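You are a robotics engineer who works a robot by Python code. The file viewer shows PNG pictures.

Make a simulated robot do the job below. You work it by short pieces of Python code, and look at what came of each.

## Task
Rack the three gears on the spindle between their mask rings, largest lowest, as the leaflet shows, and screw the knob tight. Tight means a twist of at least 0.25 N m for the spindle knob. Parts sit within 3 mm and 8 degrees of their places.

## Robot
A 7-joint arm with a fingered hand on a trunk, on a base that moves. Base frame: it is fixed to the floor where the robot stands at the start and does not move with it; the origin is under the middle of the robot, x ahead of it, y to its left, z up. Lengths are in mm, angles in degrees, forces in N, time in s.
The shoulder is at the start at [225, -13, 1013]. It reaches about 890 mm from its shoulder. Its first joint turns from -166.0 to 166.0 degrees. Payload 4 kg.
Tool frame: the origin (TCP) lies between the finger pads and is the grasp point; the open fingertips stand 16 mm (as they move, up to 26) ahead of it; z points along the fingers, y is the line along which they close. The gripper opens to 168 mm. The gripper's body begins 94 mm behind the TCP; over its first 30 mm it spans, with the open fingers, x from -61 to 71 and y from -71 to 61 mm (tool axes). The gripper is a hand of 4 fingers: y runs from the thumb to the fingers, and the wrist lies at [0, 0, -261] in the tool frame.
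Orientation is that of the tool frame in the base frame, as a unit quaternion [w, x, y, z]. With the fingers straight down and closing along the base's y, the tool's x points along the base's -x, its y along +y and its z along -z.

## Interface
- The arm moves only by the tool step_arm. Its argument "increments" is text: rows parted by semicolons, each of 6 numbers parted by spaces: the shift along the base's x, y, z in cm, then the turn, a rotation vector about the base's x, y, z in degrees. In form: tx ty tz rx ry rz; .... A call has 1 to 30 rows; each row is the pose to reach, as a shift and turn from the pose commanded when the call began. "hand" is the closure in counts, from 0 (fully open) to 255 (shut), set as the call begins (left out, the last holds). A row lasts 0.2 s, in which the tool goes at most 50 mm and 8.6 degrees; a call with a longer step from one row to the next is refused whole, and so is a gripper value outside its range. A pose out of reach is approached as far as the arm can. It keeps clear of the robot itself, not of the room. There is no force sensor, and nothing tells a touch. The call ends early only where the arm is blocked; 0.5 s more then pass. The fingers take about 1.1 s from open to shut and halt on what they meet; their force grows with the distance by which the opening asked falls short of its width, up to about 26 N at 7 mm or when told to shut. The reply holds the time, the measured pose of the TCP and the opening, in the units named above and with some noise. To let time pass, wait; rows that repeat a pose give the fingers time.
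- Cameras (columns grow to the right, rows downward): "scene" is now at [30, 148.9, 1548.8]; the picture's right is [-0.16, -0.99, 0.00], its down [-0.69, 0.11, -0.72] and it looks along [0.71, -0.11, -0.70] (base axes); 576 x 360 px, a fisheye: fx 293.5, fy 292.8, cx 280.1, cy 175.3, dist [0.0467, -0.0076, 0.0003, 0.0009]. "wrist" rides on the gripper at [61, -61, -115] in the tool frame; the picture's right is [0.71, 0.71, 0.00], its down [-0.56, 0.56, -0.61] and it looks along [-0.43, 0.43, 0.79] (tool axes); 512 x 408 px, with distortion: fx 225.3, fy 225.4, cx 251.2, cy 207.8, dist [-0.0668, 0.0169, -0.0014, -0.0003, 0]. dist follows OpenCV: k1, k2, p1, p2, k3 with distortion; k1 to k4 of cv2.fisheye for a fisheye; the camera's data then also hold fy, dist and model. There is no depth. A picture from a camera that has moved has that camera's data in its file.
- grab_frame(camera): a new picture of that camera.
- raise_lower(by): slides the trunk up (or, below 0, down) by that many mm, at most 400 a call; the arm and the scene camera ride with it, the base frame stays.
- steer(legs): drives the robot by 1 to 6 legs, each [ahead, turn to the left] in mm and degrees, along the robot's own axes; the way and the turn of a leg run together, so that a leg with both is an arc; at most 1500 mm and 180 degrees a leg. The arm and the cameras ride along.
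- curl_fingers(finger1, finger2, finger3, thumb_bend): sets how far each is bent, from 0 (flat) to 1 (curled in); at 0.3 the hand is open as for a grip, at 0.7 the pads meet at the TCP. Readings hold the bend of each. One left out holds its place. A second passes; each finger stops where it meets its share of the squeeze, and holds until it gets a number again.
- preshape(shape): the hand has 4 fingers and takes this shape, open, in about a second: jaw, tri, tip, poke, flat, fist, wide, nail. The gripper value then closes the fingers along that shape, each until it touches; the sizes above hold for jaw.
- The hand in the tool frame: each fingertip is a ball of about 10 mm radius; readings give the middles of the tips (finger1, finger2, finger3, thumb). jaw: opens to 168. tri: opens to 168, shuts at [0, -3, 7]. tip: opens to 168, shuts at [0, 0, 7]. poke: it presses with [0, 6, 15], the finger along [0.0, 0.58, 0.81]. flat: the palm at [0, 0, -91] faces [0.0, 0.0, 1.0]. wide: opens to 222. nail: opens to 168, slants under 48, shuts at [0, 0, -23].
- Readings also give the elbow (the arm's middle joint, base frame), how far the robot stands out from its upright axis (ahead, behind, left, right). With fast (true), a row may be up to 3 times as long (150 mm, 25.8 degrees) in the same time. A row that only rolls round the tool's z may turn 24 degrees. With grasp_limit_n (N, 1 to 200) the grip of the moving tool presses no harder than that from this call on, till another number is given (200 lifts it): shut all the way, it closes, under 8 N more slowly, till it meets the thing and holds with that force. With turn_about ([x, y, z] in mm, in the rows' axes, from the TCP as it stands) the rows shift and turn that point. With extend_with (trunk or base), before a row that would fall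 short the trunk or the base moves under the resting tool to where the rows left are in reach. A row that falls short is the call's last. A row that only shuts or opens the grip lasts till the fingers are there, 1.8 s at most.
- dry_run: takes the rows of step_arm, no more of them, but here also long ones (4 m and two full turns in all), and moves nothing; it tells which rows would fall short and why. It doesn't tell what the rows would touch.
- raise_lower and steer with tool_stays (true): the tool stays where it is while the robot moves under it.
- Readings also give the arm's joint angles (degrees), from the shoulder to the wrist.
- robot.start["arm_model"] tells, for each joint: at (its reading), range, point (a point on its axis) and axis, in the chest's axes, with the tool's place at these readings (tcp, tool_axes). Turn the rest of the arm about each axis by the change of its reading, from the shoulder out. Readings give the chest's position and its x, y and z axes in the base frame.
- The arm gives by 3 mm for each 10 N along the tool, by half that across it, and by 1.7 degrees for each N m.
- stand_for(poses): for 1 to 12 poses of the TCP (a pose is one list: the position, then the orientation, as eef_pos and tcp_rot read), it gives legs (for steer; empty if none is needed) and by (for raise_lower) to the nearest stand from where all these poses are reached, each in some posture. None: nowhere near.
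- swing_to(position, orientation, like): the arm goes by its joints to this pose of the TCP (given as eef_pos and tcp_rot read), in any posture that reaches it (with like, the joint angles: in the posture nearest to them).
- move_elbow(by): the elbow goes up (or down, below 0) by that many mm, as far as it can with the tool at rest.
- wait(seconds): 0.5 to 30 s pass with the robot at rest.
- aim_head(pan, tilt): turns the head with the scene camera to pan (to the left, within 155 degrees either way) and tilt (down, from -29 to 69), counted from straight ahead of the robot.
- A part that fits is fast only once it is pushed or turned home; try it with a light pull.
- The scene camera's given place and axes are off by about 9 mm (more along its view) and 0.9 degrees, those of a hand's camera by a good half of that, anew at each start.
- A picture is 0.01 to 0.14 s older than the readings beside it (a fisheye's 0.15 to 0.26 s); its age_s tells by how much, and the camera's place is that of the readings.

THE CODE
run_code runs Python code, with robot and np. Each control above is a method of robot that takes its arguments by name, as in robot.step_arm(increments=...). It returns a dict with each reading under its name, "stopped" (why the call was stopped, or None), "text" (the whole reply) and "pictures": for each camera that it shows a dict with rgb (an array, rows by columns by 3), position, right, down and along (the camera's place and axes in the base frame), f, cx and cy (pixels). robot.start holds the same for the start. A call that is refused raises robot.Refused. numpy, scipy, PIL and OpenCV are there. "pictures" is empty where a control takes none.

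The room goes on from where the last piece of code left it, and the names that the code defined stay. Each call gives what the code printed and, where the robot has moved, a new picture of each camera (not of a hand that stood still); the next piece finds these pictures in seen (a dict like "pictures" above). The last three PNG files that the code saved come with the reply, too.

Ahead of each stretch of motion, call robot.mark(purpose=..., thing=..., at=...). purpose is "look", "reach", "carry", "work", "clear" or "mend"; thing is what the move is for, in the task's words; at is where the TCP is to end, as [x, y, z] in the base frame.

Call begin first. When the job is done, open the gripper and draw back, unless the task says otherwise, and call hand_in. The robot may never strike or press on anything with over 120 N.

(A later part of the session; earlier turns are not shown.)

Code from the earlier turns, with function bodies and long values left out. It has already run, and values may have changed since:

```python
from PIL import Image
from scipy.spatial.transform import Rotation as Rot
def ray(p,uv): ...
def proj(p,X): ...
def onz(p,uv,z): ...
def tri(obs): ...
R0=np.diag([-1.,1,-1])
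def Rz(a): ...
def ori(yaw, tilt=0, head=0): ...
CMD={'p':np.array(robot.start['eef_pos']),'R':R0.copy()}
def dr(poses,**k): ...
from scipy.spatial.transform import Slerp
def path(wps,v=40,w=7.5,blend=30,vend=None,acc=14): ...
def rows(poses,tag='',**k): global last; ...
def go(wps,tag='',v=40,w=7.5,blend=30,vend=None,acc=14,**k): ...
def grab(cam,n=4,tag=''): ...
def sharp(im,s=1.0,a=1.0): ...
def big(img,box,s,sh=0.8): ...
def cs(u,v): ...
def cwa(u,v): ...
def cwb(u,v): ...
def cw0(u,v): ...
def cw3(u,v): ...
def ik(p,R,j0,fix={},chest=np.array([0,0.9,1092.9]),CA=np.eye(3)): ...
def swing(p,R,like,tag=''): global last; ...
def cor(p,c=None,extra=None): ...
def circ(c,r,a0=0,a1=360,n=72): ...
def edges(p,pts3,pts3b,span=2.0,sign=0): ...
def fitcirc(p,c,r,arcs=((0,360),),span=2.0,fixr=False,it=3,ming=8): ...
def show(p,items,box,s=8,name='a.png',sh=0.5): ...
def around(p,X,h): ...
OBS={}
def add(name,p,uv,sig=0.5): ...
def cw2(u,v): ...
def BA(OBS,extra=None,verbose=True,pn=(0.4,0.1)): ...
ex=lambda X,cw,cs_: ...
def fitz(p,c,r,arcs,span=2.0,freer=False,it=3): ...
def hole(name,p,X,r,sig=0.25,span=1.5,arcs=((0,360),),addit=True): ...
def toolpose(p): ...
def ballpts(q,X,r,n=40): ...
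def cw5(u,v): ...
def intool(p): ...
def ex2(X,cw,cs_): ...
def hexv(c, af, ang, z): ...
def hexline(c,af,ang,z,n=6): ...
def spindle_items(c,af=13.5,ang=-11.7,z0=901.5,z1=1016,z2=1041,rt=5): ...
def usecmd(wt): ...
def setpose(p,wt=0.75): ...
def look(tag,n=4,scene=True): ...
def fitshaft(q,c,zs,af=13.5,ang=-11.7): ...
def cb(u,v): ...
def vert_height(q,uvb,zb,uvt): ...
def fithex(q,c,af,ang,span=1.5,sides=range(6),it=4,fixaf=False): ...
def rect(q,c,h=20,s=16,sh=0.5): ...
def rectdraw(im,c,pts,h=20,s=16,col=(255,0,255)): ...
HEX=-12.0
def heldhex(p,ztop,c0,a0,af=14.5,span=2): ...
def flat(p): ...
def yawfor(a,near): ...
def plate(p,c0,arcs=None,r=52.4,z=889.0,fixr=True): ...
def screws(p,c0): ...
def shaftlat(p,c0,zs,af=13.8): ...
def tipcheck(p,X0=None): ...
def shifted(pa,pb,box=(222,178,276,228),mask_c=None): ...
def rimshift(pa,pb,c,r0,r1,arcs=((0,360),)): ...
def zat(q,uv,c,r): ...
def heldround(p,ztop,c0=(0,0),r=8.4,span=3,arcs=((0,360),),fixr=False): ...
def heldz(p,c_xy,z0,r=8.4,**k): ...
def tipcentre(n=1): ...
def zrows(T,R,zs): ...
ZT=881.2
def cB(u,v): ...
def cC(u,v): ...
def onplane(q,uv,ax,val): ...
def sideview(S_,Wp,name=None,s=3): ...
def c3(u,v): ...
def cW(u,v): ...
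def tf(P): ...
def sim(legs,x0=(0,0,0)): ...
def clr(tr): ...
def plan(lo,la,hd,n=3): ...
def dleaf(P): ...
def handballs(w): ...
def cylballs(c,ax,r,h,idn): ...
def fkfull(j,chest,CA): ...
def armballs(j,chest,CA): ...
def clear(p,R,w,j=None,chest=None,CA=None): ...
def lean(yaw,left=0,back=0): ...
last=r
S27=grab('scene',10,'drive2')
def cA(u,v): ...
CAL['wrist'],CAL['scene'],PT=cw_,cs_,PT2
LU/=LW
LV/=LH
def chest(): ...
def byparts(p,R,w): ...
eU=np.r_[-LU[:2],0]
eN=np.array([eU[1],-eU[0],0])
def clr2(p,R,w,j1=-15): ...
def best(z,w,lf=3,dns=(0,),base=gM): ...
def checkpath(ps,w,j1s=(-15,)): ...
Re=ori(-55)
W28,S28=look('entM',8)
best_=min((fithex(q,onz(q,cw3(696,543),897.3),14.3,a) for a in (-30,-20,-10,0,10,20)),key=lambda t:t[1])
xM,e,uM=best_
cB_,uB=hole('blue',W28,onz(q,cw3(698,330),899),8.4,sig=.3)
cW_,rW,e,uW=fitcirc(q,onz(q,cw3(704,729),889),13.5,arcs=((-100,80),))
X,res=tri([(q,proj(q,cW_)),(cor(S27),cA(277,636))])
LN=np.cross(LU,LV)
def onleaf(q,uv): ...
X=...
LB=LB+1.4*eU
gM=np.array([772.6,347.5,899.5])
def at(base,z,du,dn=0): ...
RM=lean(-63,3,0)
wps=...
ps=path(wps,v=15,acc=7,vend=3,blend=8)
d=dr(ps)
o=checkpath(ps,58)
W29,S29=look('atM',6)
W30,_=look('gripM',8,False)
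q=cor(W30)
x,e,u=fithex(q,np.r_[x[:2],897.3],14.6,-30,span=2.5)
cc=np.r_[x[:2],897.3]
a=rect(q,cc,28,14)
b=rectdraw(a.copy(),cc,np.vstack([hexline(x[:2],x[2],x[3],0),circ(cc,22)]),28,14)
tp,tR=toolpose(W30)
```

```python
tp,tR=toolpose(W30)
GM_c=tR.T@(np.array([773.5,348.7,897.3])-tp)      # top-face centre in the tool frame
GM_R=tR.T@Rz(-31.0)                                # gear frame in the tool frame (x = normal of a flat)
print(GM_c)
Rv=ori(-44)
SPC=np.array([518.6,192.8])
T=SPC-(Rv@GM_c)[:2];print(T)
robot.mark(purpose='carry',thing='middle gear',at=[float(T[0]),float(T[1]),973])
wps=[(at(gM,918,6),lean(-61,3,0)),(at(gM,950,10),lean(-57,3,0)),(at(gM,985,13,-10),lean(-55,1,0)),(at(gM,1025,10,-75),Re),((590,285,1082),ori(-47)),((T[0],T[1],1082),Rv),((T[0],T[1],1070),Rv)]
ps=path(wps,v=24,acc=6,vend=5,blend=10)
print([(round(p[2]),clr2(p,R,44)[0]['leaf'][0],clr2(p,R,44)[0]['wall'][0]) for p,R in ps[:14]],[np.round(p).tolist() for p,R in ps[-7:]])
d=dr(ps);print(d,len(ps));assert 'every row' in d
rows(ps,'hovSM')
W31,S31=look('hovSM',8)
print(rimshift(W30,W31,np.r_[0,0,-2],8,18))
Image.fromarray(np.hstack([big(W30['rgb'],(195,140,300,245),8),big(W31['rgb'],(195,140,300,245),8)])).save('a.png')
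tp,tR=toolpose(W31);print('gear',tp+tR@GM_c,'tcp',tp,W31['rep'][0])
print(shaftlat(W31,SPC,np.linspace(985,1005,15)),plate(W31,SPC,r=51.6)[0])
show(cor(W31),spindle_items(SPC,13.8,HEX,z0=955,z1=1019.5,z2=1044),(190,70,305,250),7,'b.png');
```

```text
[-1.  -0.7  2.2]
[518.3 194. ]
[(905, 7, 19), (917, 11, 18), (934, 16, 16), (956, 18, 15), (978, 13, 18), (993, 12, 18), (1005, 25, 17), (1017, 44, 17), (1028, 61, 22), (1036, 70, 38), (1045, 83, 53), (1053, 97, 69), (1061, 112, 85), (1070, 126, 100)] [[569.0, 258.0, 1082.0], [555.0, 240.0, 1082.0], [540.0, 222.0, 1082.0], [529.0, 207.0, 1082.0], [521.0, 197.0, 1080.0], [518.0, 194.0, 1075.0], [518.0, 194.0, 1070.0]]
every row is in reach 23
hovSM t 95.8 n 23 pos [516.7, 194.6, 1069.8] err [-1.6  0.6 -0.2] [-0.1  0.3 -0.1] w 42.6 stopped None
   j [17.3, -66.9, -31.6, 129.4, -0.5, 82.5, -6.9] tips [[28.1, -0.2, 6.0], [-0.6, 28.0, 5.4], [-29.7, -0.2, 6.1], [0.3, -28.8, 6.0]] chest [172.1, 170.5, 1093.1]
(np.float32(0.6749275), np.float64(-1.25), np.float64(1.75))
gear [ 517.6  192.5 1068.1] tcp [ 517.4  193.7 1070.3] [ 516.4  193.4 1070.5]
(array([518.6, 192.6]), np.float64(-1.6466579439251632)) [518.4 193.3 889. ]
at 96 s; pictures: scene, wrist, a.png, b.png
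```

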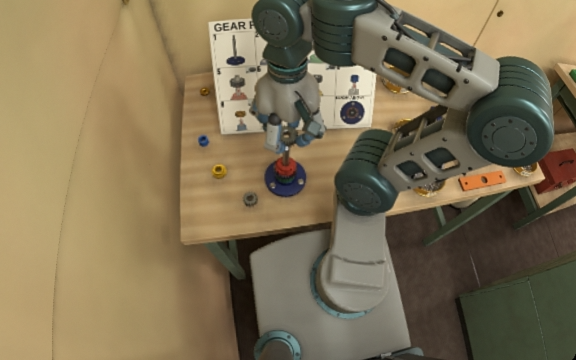

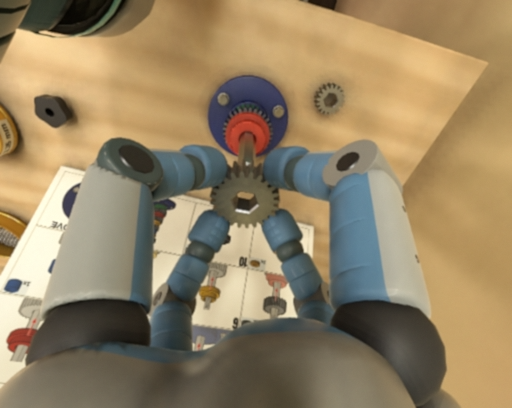

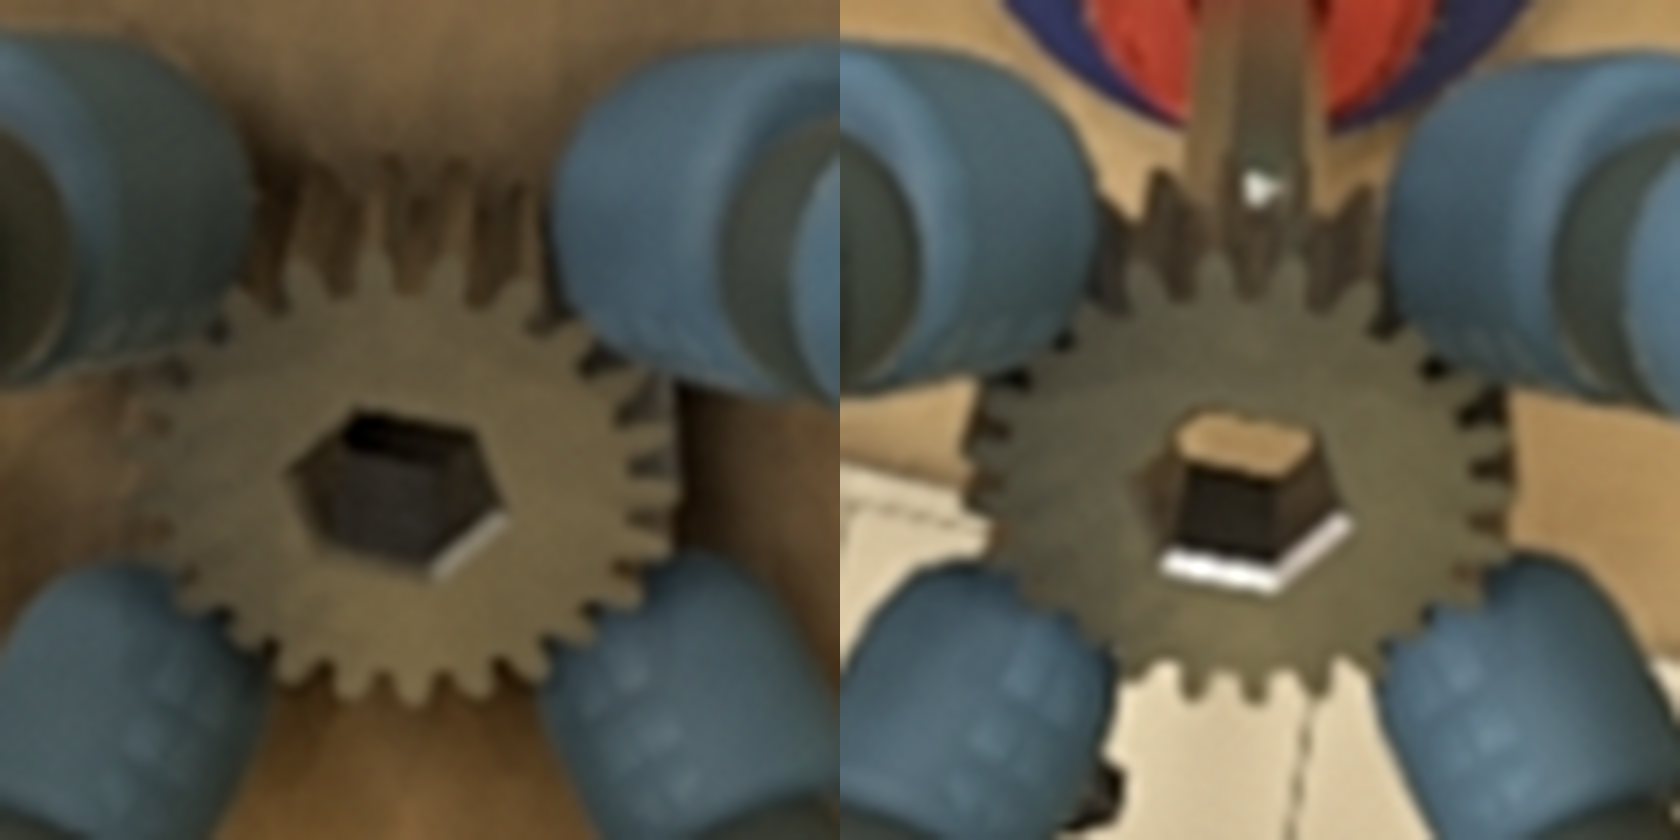

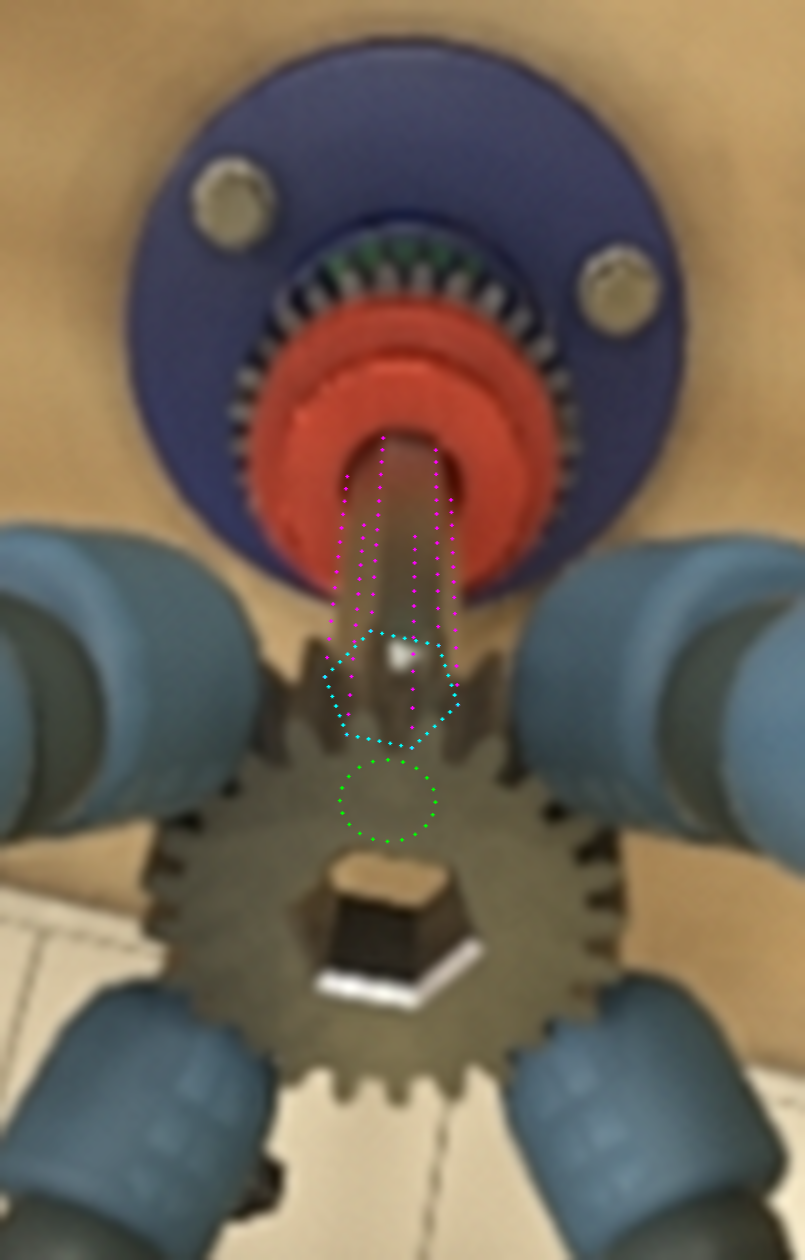

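```python
Rm=Rz(HEX)@GM_R.T
print(np.degrees(Rot.from_matrix(Rm@Rv.T).as_rotvec()).round(2).tolist())
T=np.array([519.1,194.7])
ps=path([((T[0],T[1],1062),Slerp([0,1],Rot.from_matrix([Rv,Rm]))([.4]).as_matrix()[0]),((T[0],T[1],1043),Rm)],v=7,acc=5,vend=3,blend=3)
d=dr(ps);print(d,len(ps));assert 'every row' in d
rows(ps,'tipM')
W32,_=look('tipM',8,False)
ZTIP=1044.3
c,r,e,u=tipcheck(W32);print('tip',c.round(2).tolist(),r,e)
tp,tR=toolpose(W32);gc=tp+tR@GM_c;print('gear',gc.round(2).tolist(),'tcp',tp,W32['rep'][0],'axis',(tR@GM_R)[:,2].round(3).tolist())
print(shaftlat(W32,SPC,np.linspace(965,985,15)),plate(W32,SPC,r=51.6)[0])
Image.fromarray(np.hstack([show(cor(W32),[],(200,120,300,250),8,None),show(cor(W32),[u,(hexline(gc,14.5,HEX,gc[2]),(255,255,0)),(circ(gc+[0,0,1.3],22.1),(255,255,0))]+spindle_items(c,13.8,HEX,z0=955,z1=1019.5,z2=1044.3),(200,120,300,250),8,None)])).save('a.png')
```

```text
[-3.03, -0.39, 0.06]
every row is in reach 5
tipM t 97.1 n 5 pos [519.3, 195.0, 1041.9] err [ 0.2  0.3 -1.1] [0.1 0.2 0.1] w 42.6 stopped None
   j [14.6, -70.9, -30.7, 134.5, 10.2, 78.0, -10.9] tips [[28.1, -0.2, 6.0], [-0.6, 28.0, 5.4], [-29.7, -0.2, 6.1], [0.3, -28.8, 6.0]] chest [172.2, 170.6, 1093.1]
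tip [517.87, 192.68, 1044.3] 4.423958913840394 0.21590804326472046
gear [519.17, 193.0, 1040.51] tcp [ 518.9  194.3 1042.6] [ 518.7  193.9 1042.3] axis [0.001, -0.001, 1.0]
(array([518.6, 192.5]), np.float64(0.3285132816532048)) [518.1 192.  889. ]
at 97 s; pictures: scene, wrist, a.png
```

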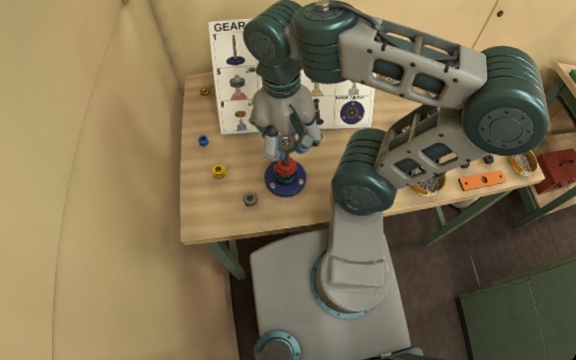

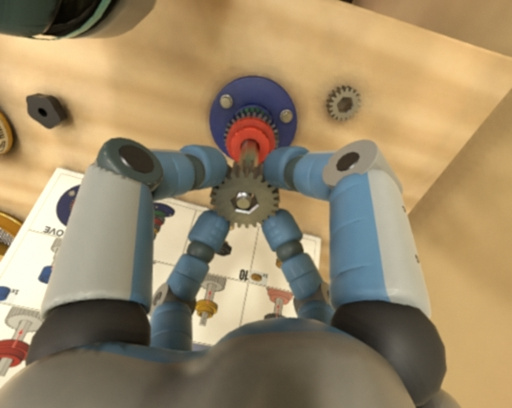

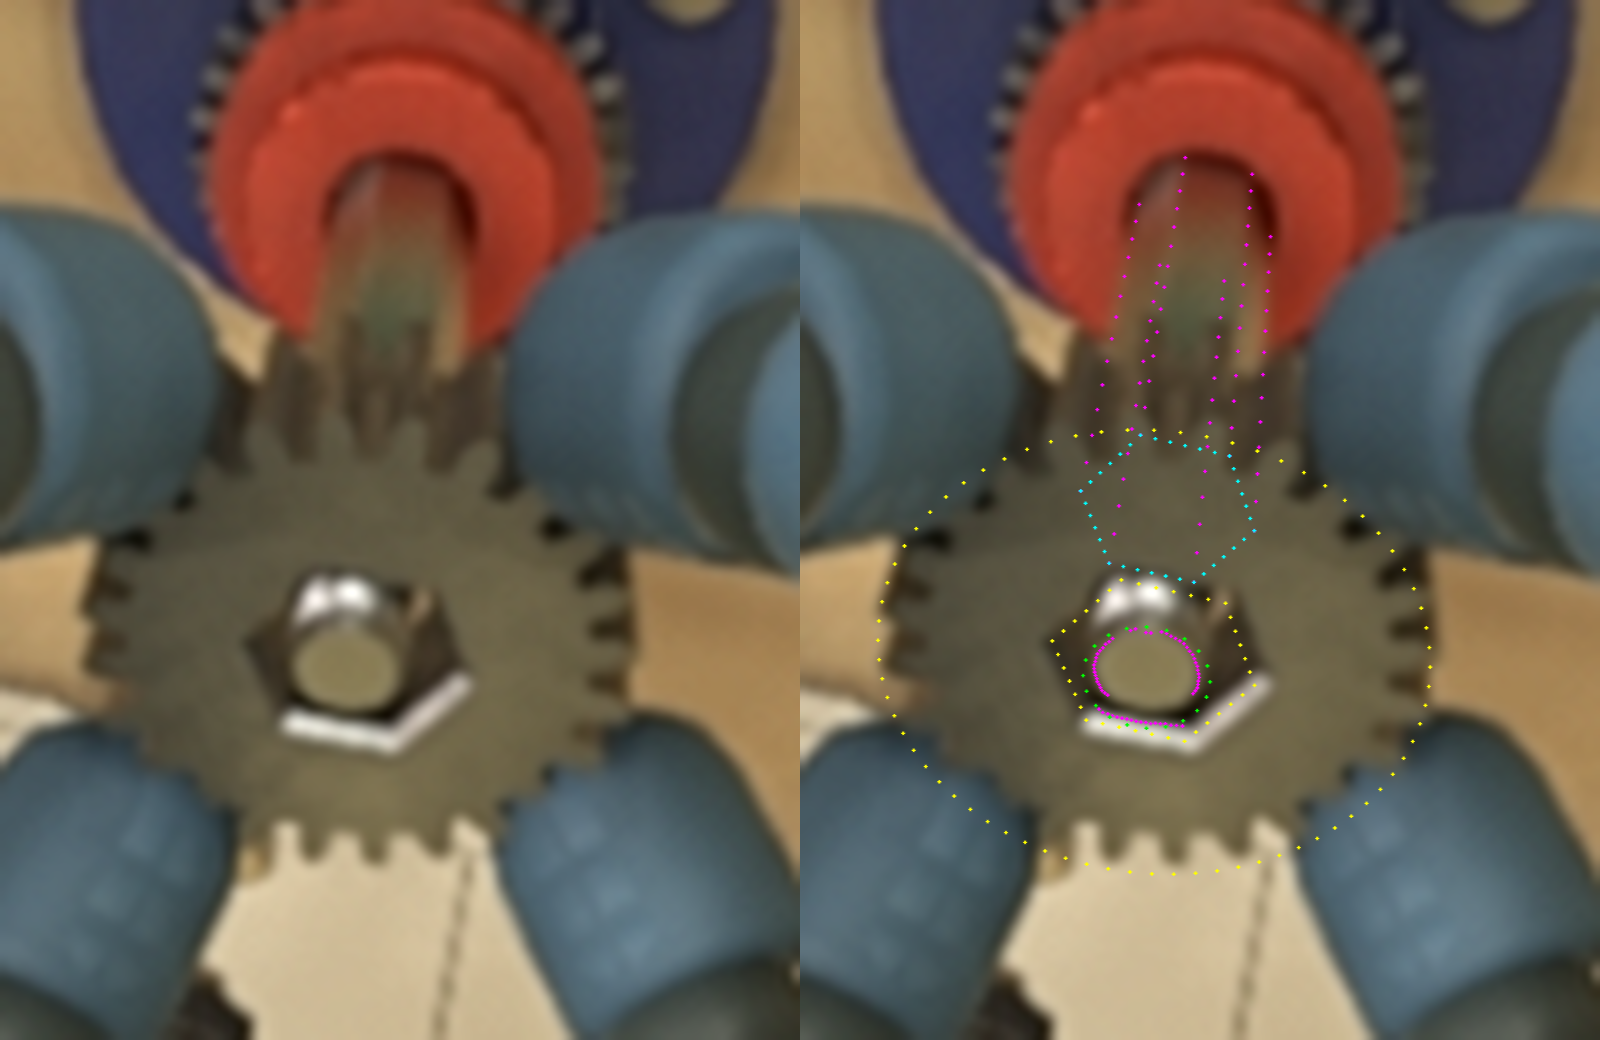

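```python
T=np.array([518.2,194.1])
rows(zrows(T,Rm,[1041,1037,1033,1029]),'shM')
W33,_=look('shM',4,False)
sh=rimshift(W32,W33,np.r_[1,-.7,-1],16,23,((100,350),));print(sh,W33['rep'][0])
Image.fromarray(np.hstack([big(W32['rgb'],(195,130,300,250),7),big(W33['rgb'],(195,130,300,250),7)])).save('a.png')
if np.hypot(*sh[1:])<1.3 and (last['eef_pos'][2]+W33['rep'][0][2])/2-1029<1.3:
    go([((T[0],T[1],972.5),Rm)],'lowM',v=12,acc=6,vend=2.5)
    W34,S34=look('lowM',4)
    print(rimshift(W32,W34,np.r_[1,-.7,-1],16,23,((100,350),)),W34['rep'][0])
    Image.fromarray(big(W34['rgb'],(170,90,325,300),6)).save('b.png')
```

```text
shM t 98.4 n 4 pos [518.1, 193.3, 1029.8] err [-0.1 -0.8  0.8] [0.2 0.2 0.2] w 42.6 stopped None
   j [14.8, -70.4, -30.7, 137.1, 8.3, 75.3, -9.8] tips [[28.1, -0.2, 6.0], [-0.6, 28.0, 5.4], [-29.7, -0.2, 6.1], [0.3, -28.8, 6.0]] chest [172.2, 170.8, 1093.1]
(np.float32(0.97601837), np.float64(0.25), np.float64(0.0)) [ 518.8  194.1 1030.1]
lowM t 100.5 n 8 pos [518.2, 193.1, 973.2] err [ 0.  -1.   0.7] [0.2 0.2 0.2] w 42.6 stopped None
   j [23.7, -79.8, -20.2, 141.4, 4.3, 60.6, -4.9] tips [[28.1, -0.2, 6.0], [-0.6, 28.0, 5.4], [-29.7, -0.2, 6.1], [0.3, -28.8, 6.0]] chest [172.2, 170.7, 1093.1]
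(np.float32(0.9129444), np.float64(0.25), np.float64(0.0)) [517.3 193.6 972.1]
at 100 s; pictures: scene, wrist, a.png, b.png
```

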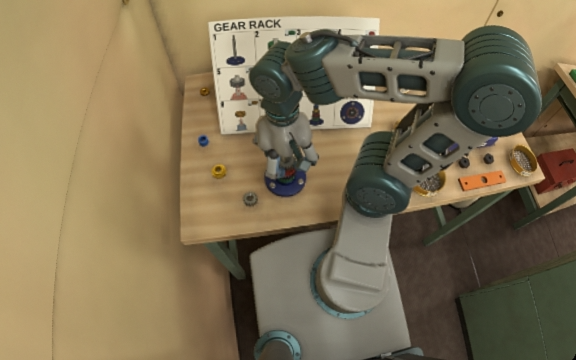

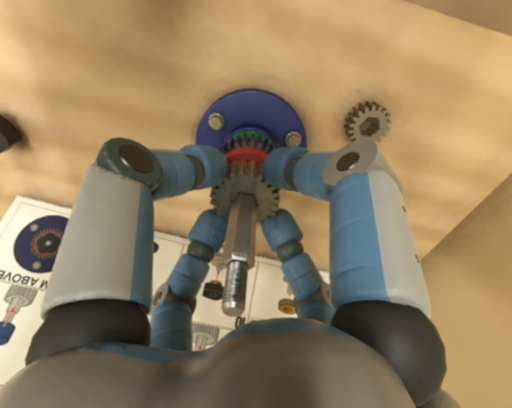

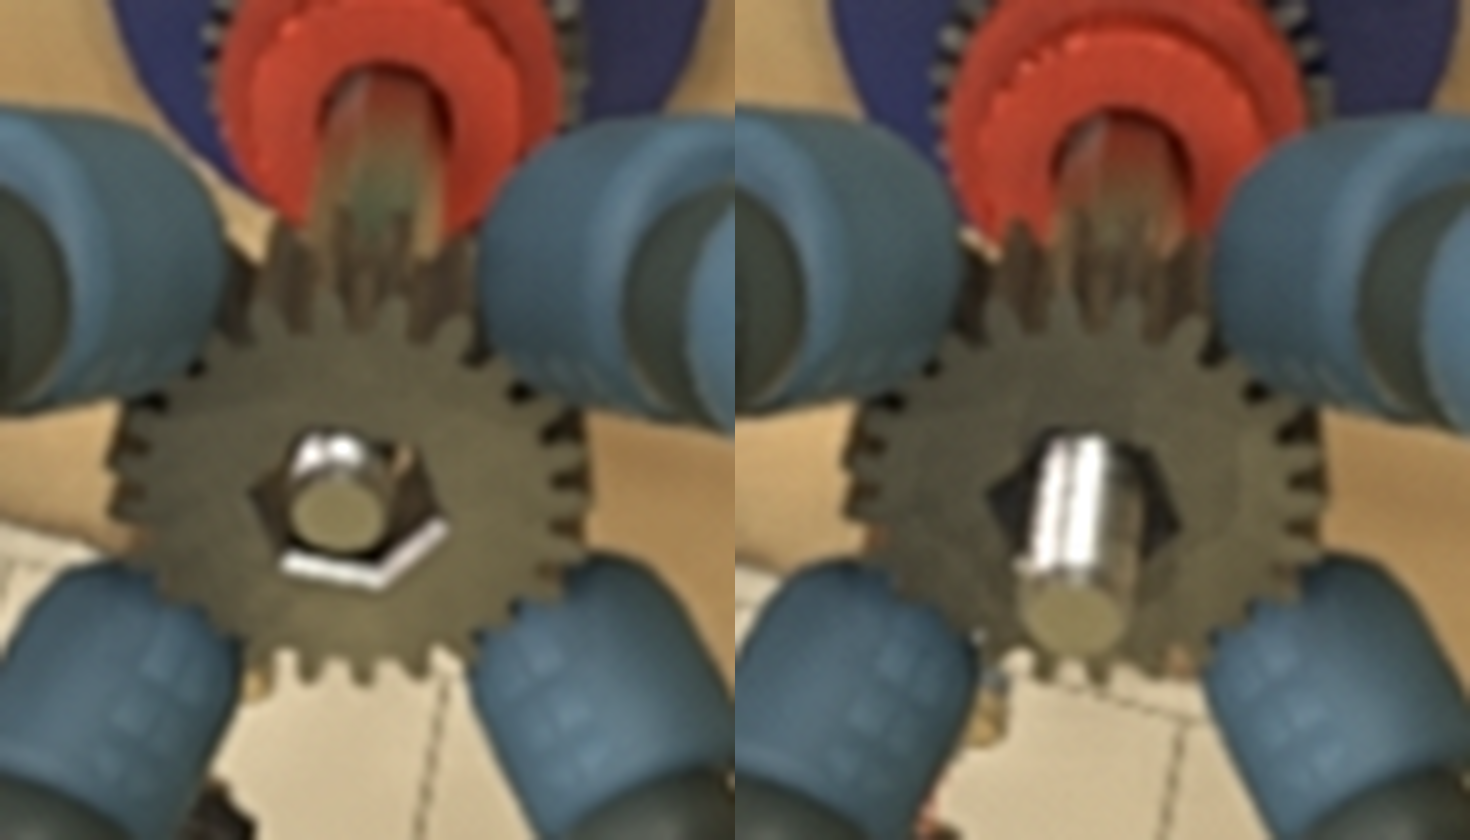

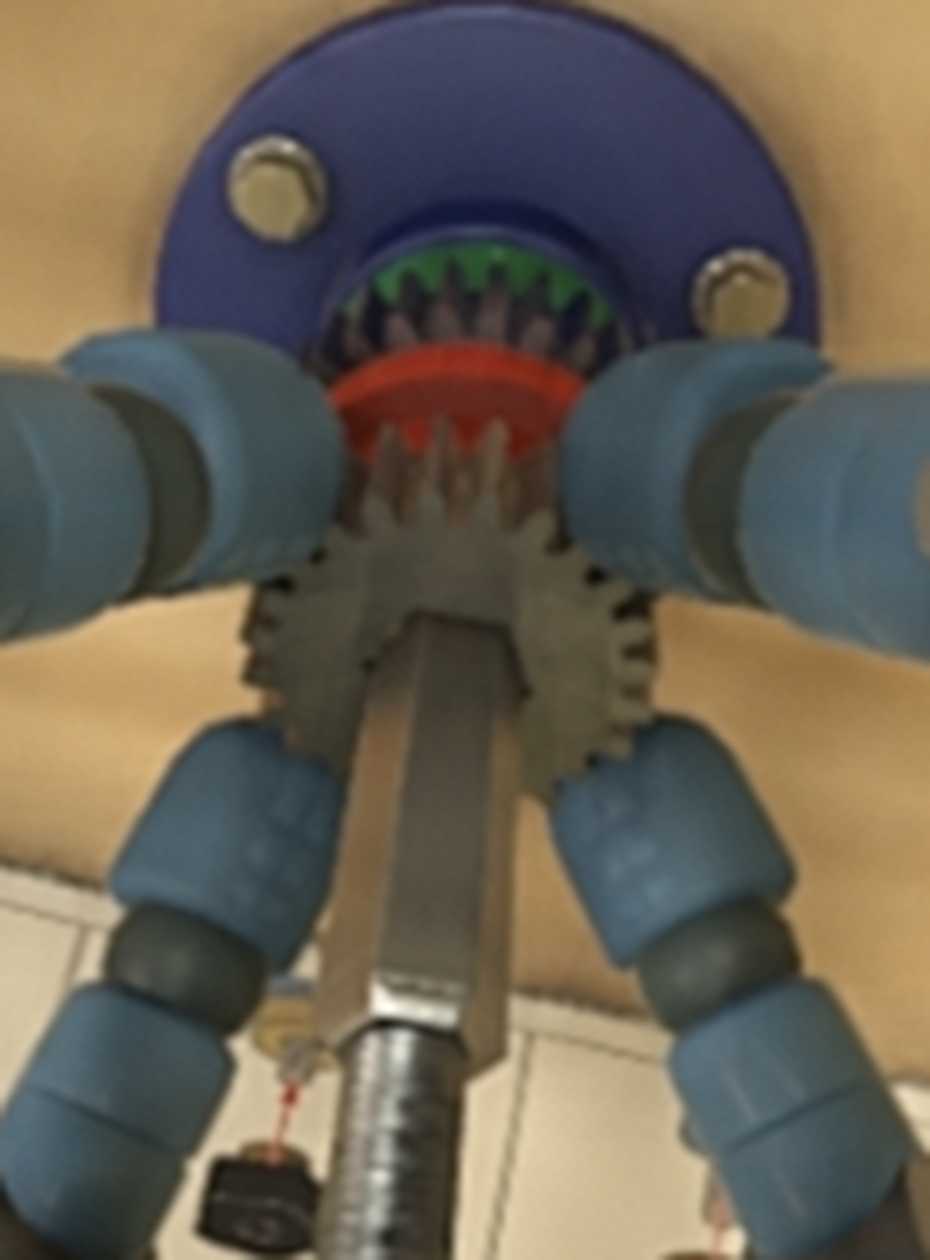

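```python
robot.mark(purpose='clear',thing='middle gear',at=[float(T[0]),float(T[1]),1075])
rows([(CMD['p'].copy(),Rm)],'relM',hand=168)
W35,_=look('relM',3,False)
robot.mark(purpose='reach',thing='yellow mask ring',at=[589,345,902])
gY=np.array([589.8,346.0])
ps=path([((T[0],T[1],1030),Rv),((T[0],T[1],1085),Rv),((gY[0]-8,gY[1]-18,1075),Rv),((gY[0],gY[1],1010),Rv),((gY[0],gY[1],935),Rv)],v=36,acc=11,vend=8,blend=18)
print([np.round(p).tolist() for p,R in ps])
d=dr(ps);print(d);assert 'every row' in d
rows(ps,'hovY')
W36,S36=look('hovY',6)
q=cor(W36);cY,u=hole('yellow',W36,PT['yellow'],8.4,span=3)
print(tri([(cor(p),uv) for p,uv,s in OBS['yellow']]),W36['rep'][0])
hd=np.degrees(np.arctan2(q['position'][1]-cY[1],q['position'][0]-cY[0]))
c1,r1,e,u1=fitcirc(q,cY,13.5,arcs=((hd+110,hd+250),));print('top',c1,r1)
c2_,r2,e,u2=fitz(q,cY-[0,0,16],18.5,((hd-75,hd+75),),freer=True);print('bottom',c2_,r2)
Image.fromarray(np.hstack([big(W34['rgb'],(195,120,305,250),7),big(W35['rgb'],(195,120,305,250),7)])).save('a.png')
show(q,[u,u1,u2],(200,120,295,215),10,'b.png');
```

```text
relM t 101.5 n 1 pos [518.2, 193.1, 973.1] err [ 0.  -1.   0.6] [0.2 0.2 0.2] w 58.2 stopped None
   j [23.7, -79.7, -20.2, 141.4, 4.3, 60.6, -5.0] tips [[38.1, 0.8, 5.7], [-0.1, 38.0, 7.6], [-38.7, 0.3, 5.4], [0.0, -37.7, 6.3]] chest [172.2, 170.6, 1093.0]
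[[518.0, 194.0, 983.0], [518.0, 194.0, 1003.0], [518.0, 194.0, 1034.0], [518.0, 194.0, 1067.0], [525.0, 208.0, 1084.0], [539.0, 239.0, 1082.0], [554.0, 269.0, 1079.0], [568.0, 299.0, 1077.0], [581.0, 326.0, 1070.0], [586.0, 337.0, 1042.0], [589.0, 345.0, 1009.0], [590.0, 346.0, 980.0], [590.0, 346.0, 957.0], [590.0, 346.0, 942.0], [590.0, 346.0, 935.0]]
every row is in reach
hovY t 104.8 n 15 pos [589.7, 345.2, 935.2] err [-0.1 -0.8  0.2] [-0.   0.3  0.3] w 58.3 stopped None
   j [14.5, -76.3, 10.5, 117.2, -0.2, 52.4, 4.6] tips [[38.1, 0.8, 5.7], [-0.1, 38.0, 7.6], [-38.7, 0.3, 5.4], [0.0, -37.7, 6.3]] chest [171.1, 171.2, 1092.1]
yellow [588.3 346.6 898.8] r 8.42 e 0.1
(array([589.9, 345.7, 897.3]), [array([ 0.1, -0.2]), array([-0.7,  0.5]), array([-0. ,  0.1]), array([-0.3,  0. ]), array([ 0.7, -0. ]), array([-1.1,  0.9])]) [589.2 344.5 935.4]
top [589.  346.8 898.8] 13.039543762646407
bottom [588.3 346.6 880.9] 17.695008530576786
at 105 s; pictures: scene, wrist, a.png, b.png
```

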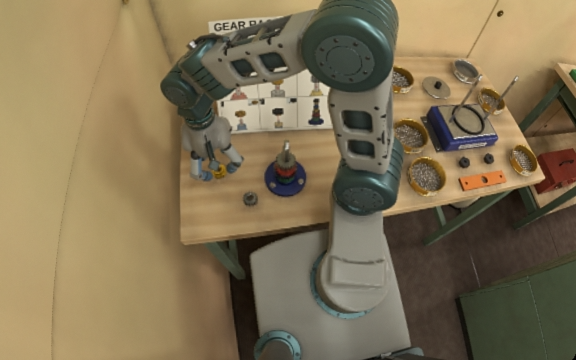

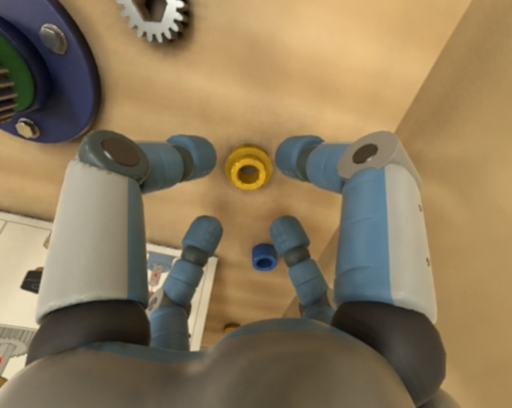

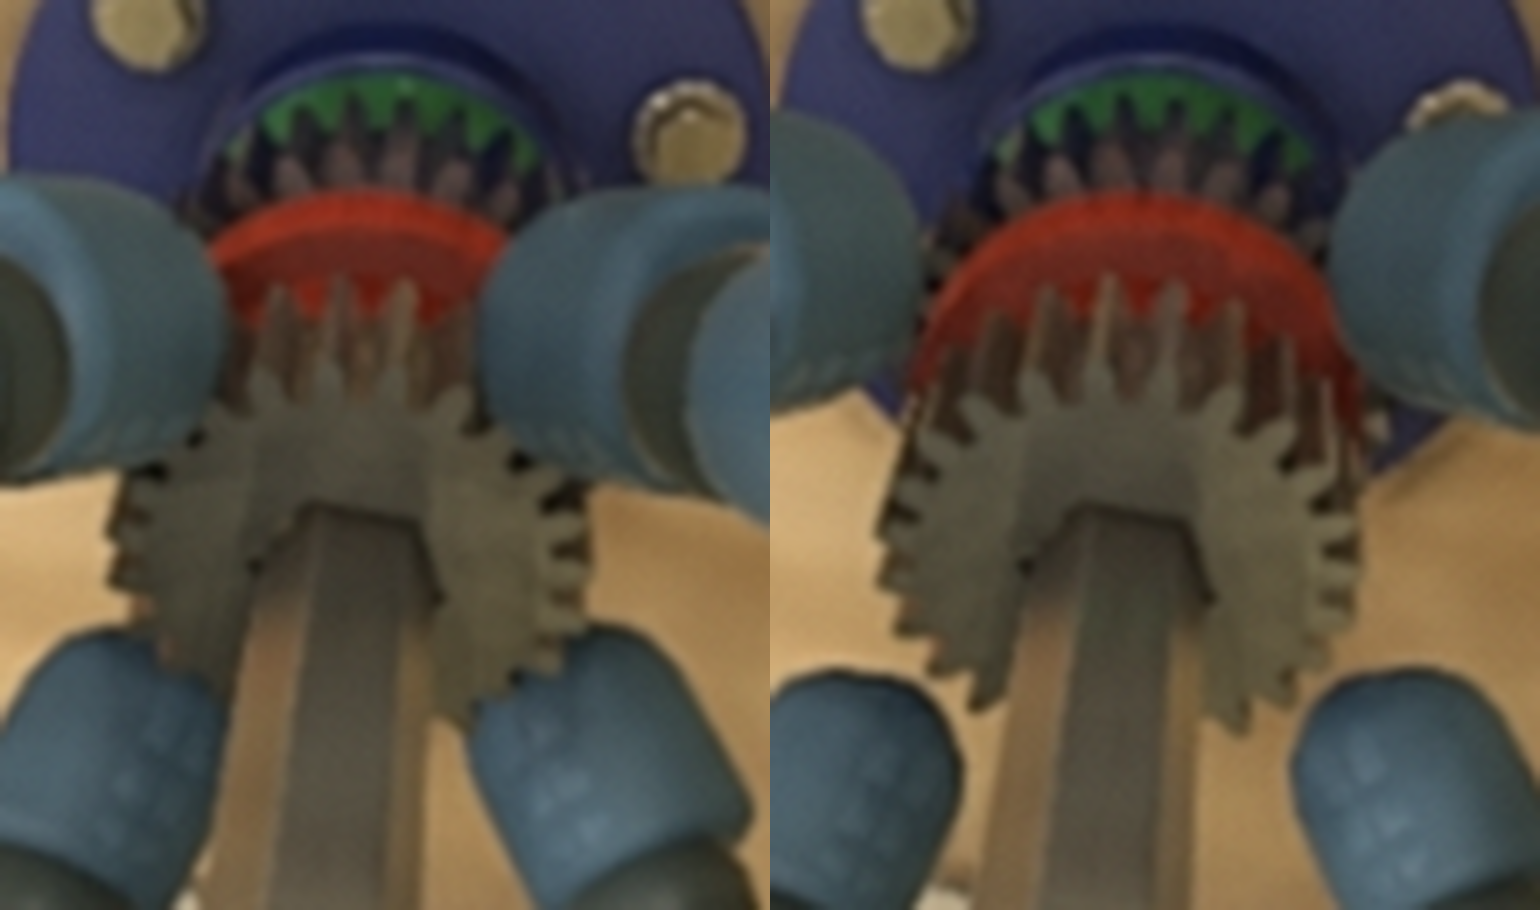

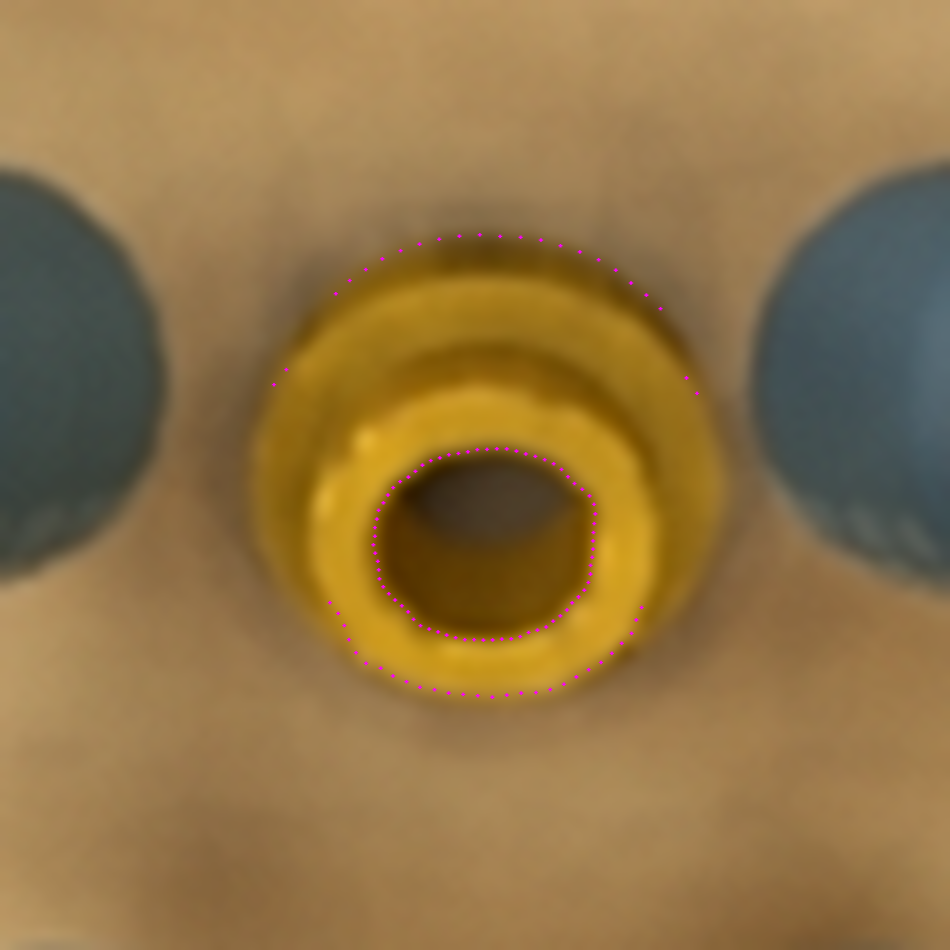

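```python
gY=np.array([589.4,347.0,902.0])
go([(gY,Rv)],'atY',v=11,acc=7,vend=4,hand=184)
W37,_=look('atY',3,False)
c37,u=hole('yellow',W37,cY,8.4,span=3,addit=False);print(W37['rep'][0])
assert np.linalg.norm(c37[:2]-toolpose(W37)[0][:2])<3.5
rows([(gY,Rv)],'gripY',hand=255,grasp_limit_n=10)
W38,_=look('gripY',4,False)
print(tipcentre(),heldz(W38,tipcentre(),-4))
h0=heldround(W38,-4.5);print(h0[:3])
robot.mark(purpose='carry',thing='yellow mask ring',at=[518,193,993])
Image.fromarray(np.hstack([big(W37['rgb'],(170,120,325,270),5),big(W38['rgb'],(170,120,325,270),5)])).save('a.png')
```

```text
atY t 106.1 n 5 pos [589.6, 347.6, 900.7] err [ 0.2  0.6 -1.3] [-0.   0.3  0.3] w 45.6 stopped None
   j [14.3, -76.3, 14.7, 119.3, -0.2, 46.1, 4.9] tips [[31.8, -0.3, 6.0], [-0.5, 32.5, 7.3], [-32.4, 0.1, 6.3], [-0.8, -33.0, 7.6]] chest [171.1, 171.2, 1092.1]
yellow [588.5 346.5 898.8] r 8.43 e 0.1
[588.9 346.8 901.9]
gripY t 107.4 n 1 pos [589.4, 345.8, 902.5] err [ 0.  -1.2  0.5] [-0.   0.3  0.3] w 26.9 stopped None
   j [14.3, -76.3, 14.6, 119.3, -0.2, 46.2, 4.9] tips [[22.3, -0.1, 5.9], [0.0, 21.8, 6.9], [-22.9, -0.2, 5.5], [-0.1, -21.5, 5.9]] chest [171.0, 171.1, 1092.1]
[0.3 0.2] [ 0.5 -0.  -5.8]
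(array([-0.2, -0.6, -4.5]), np.float64(8.433531060448784), np.float64(0.09065150598076244))
at 107 s; pictures: scene, wrist, a.png
```

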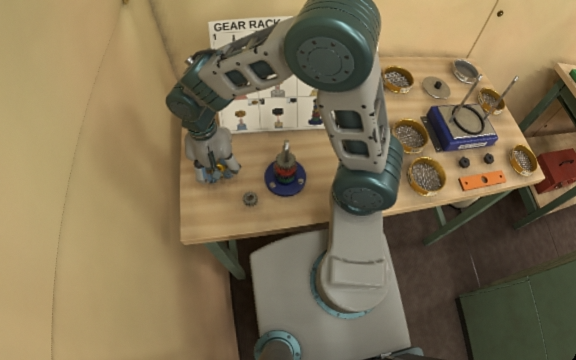

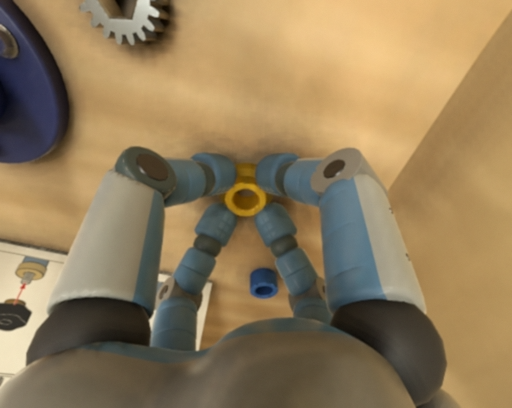

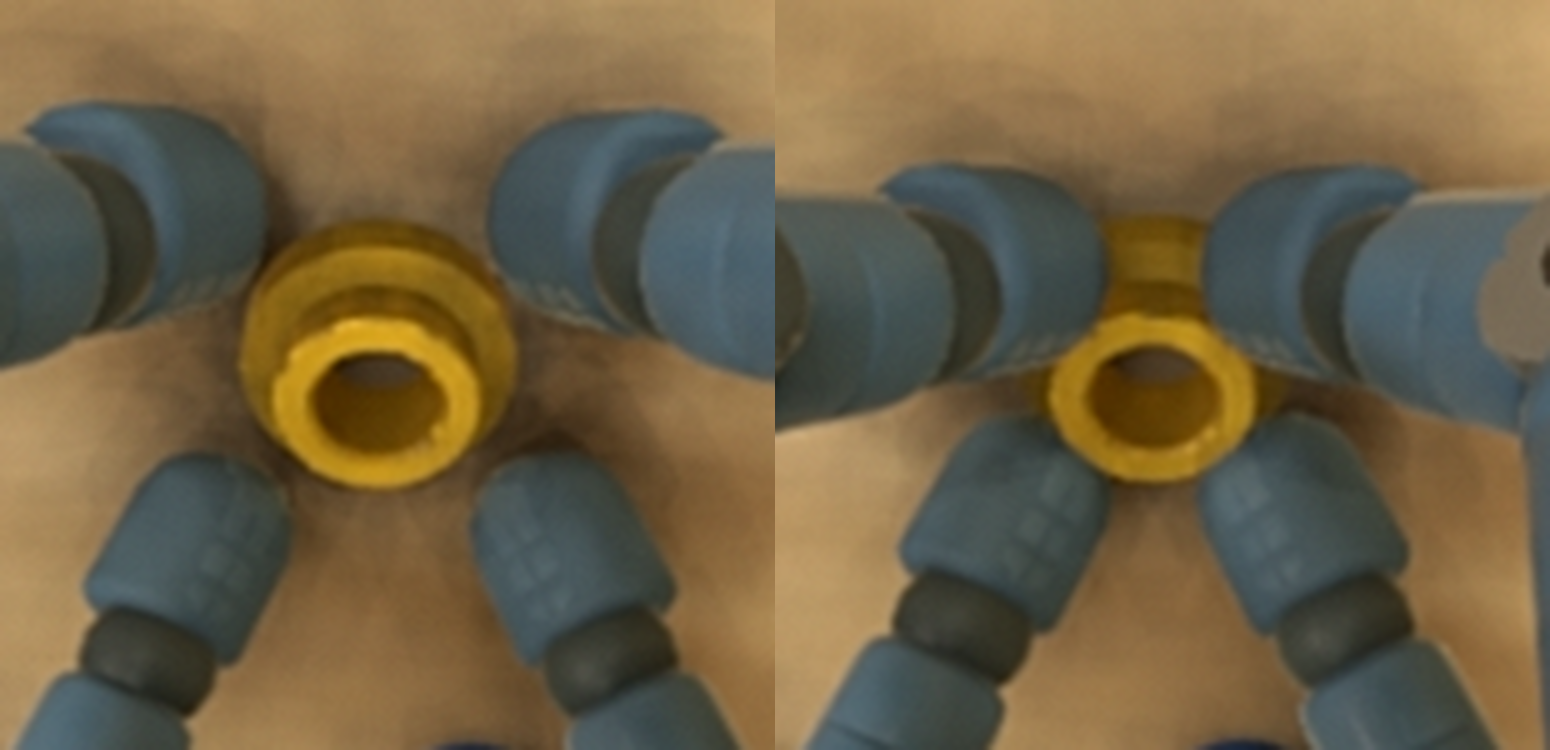

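```python
go([((gY[0],gY[1],918),Rv)],'liftY',v=10,acc=6,vend=10)
W39,_=look('liftY',3,False)
hz=heldz(W39,tipcentre(),-5.5);print(tipcentre(),hz)
Image.fromarray(np.hstack([big(W38['rgb'],(195,140,300,245),7),big(W39['rgb'],(195,140,300,245),7)])).save('a.png')
tr=np.mean([abs(last['fingertips'][i][i%2]) for i in range(4)]);print('tip radius',tr)
if hz[2]>-8 and tr>19:
    ztY=hz[2];h1=heldround(W39,ztY)
    T=np.array([518.5,193.1])-(Rz(-44)@np.r_[h1[0][:2],0])[:2];print(T)
    ps=path([((gY[0],gY[1],1010),Rv),((570,305,1088),Rv),((T[0],T[1],1088),Rv),((T[0],T[1],1073),Rv)],v=28,acc=8,vend=6,blend=16)
    print([np.round(p).tolist() for p,R in ps[-9:]])
    d=dr(ps);print(d);assert 'every row' in d
    rows(ps,'hovSY')
    W40,S40=look('hovSY',5)
    h2=heldround(W40,ztY);print(h1[:3],h2[:3])
    tp,tR=toolpose(W40);print('ring',tp+tR@(R0@np.r_[h2[0][:2],0]),'tcp',tp)
    print(shaftlat(W40,SPC,np.linspace(985,1005,15)),plate(W40,SPC,r=51.6)[0])
    show(cor(W40),spindle_items(SPC,13.8,HEX,z0=971,z1=1019.5,z2=1044.3),(190,70,305,250),7,'b.png')
```

```text
liftY t 108.2 n 2 pos [587.9, 347.3, 918.1] err [-1.5  0.3  0.1] [-0.   0.3  0.3] w 26.3 stopped None
   j [14.0, -76.1, 12.5, 118.5, -0.2, 49.1, 4.9] tips [[21.1, -0.7, 5.1], [0.3, 19.8, 6.0], [-20.1, 0.4, 5.6], [-0.7, -20.3, 6.2]] chest [171.0, 171.1, 1092.0]
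[-0.5 -0.2] [-0.5 -0.3 -5.7]
tip radius 20.325000000000003
[519. 193.]
[[576.0, 318.0, 1064.0], [570.0, 304.0, 1084.0], [559.0, 281.0, 1088.0], [548.0, 257.0, 1088.0], [537.0, 232.0, 1088.0], [527.0, 211.0, 1088.0], [521.0, 198.0, 1085.0], [519.0, 193.0, 1079.0], [519.0, 193.0, 1073.0]]
every row is in reach
hovSY t 111.7 n 15 pos [519.3, 192.3, 1072.6] err [ 0.3 -0.7 -0.4] [-0.   0.3  0.3] w 27.6 stopped None
   j [27.3, -78.6, -25.3, 124.5, -0.7, 80.9, -5.3] tips [[21.1, -0.7, 5.1], [0.1, 20.2, 4.5], [-20.1, 0.4, 5.6], [0.1, -20.3, 5.7]] chest [171.0, 171.1, 1092.1]
(array([-0.5, -0.3, -5.7]), np.float64(8.456604264776516), np.float64(0.11195968192402717)) (array([-0.3, -0.2, -5.7]), np.float64(8.334079150911311), np.float64(0.08563219288491819))
ring [ 518.7  192.3 1073.3] tcp [ 519.2  192.3 1073.3]
(array([518.6, 191.6]), np.float64(-1.582264393250341)) [518.4 192.7 889. ]
at 112 s; pictures: scene, wrist, a.png, b.png
```

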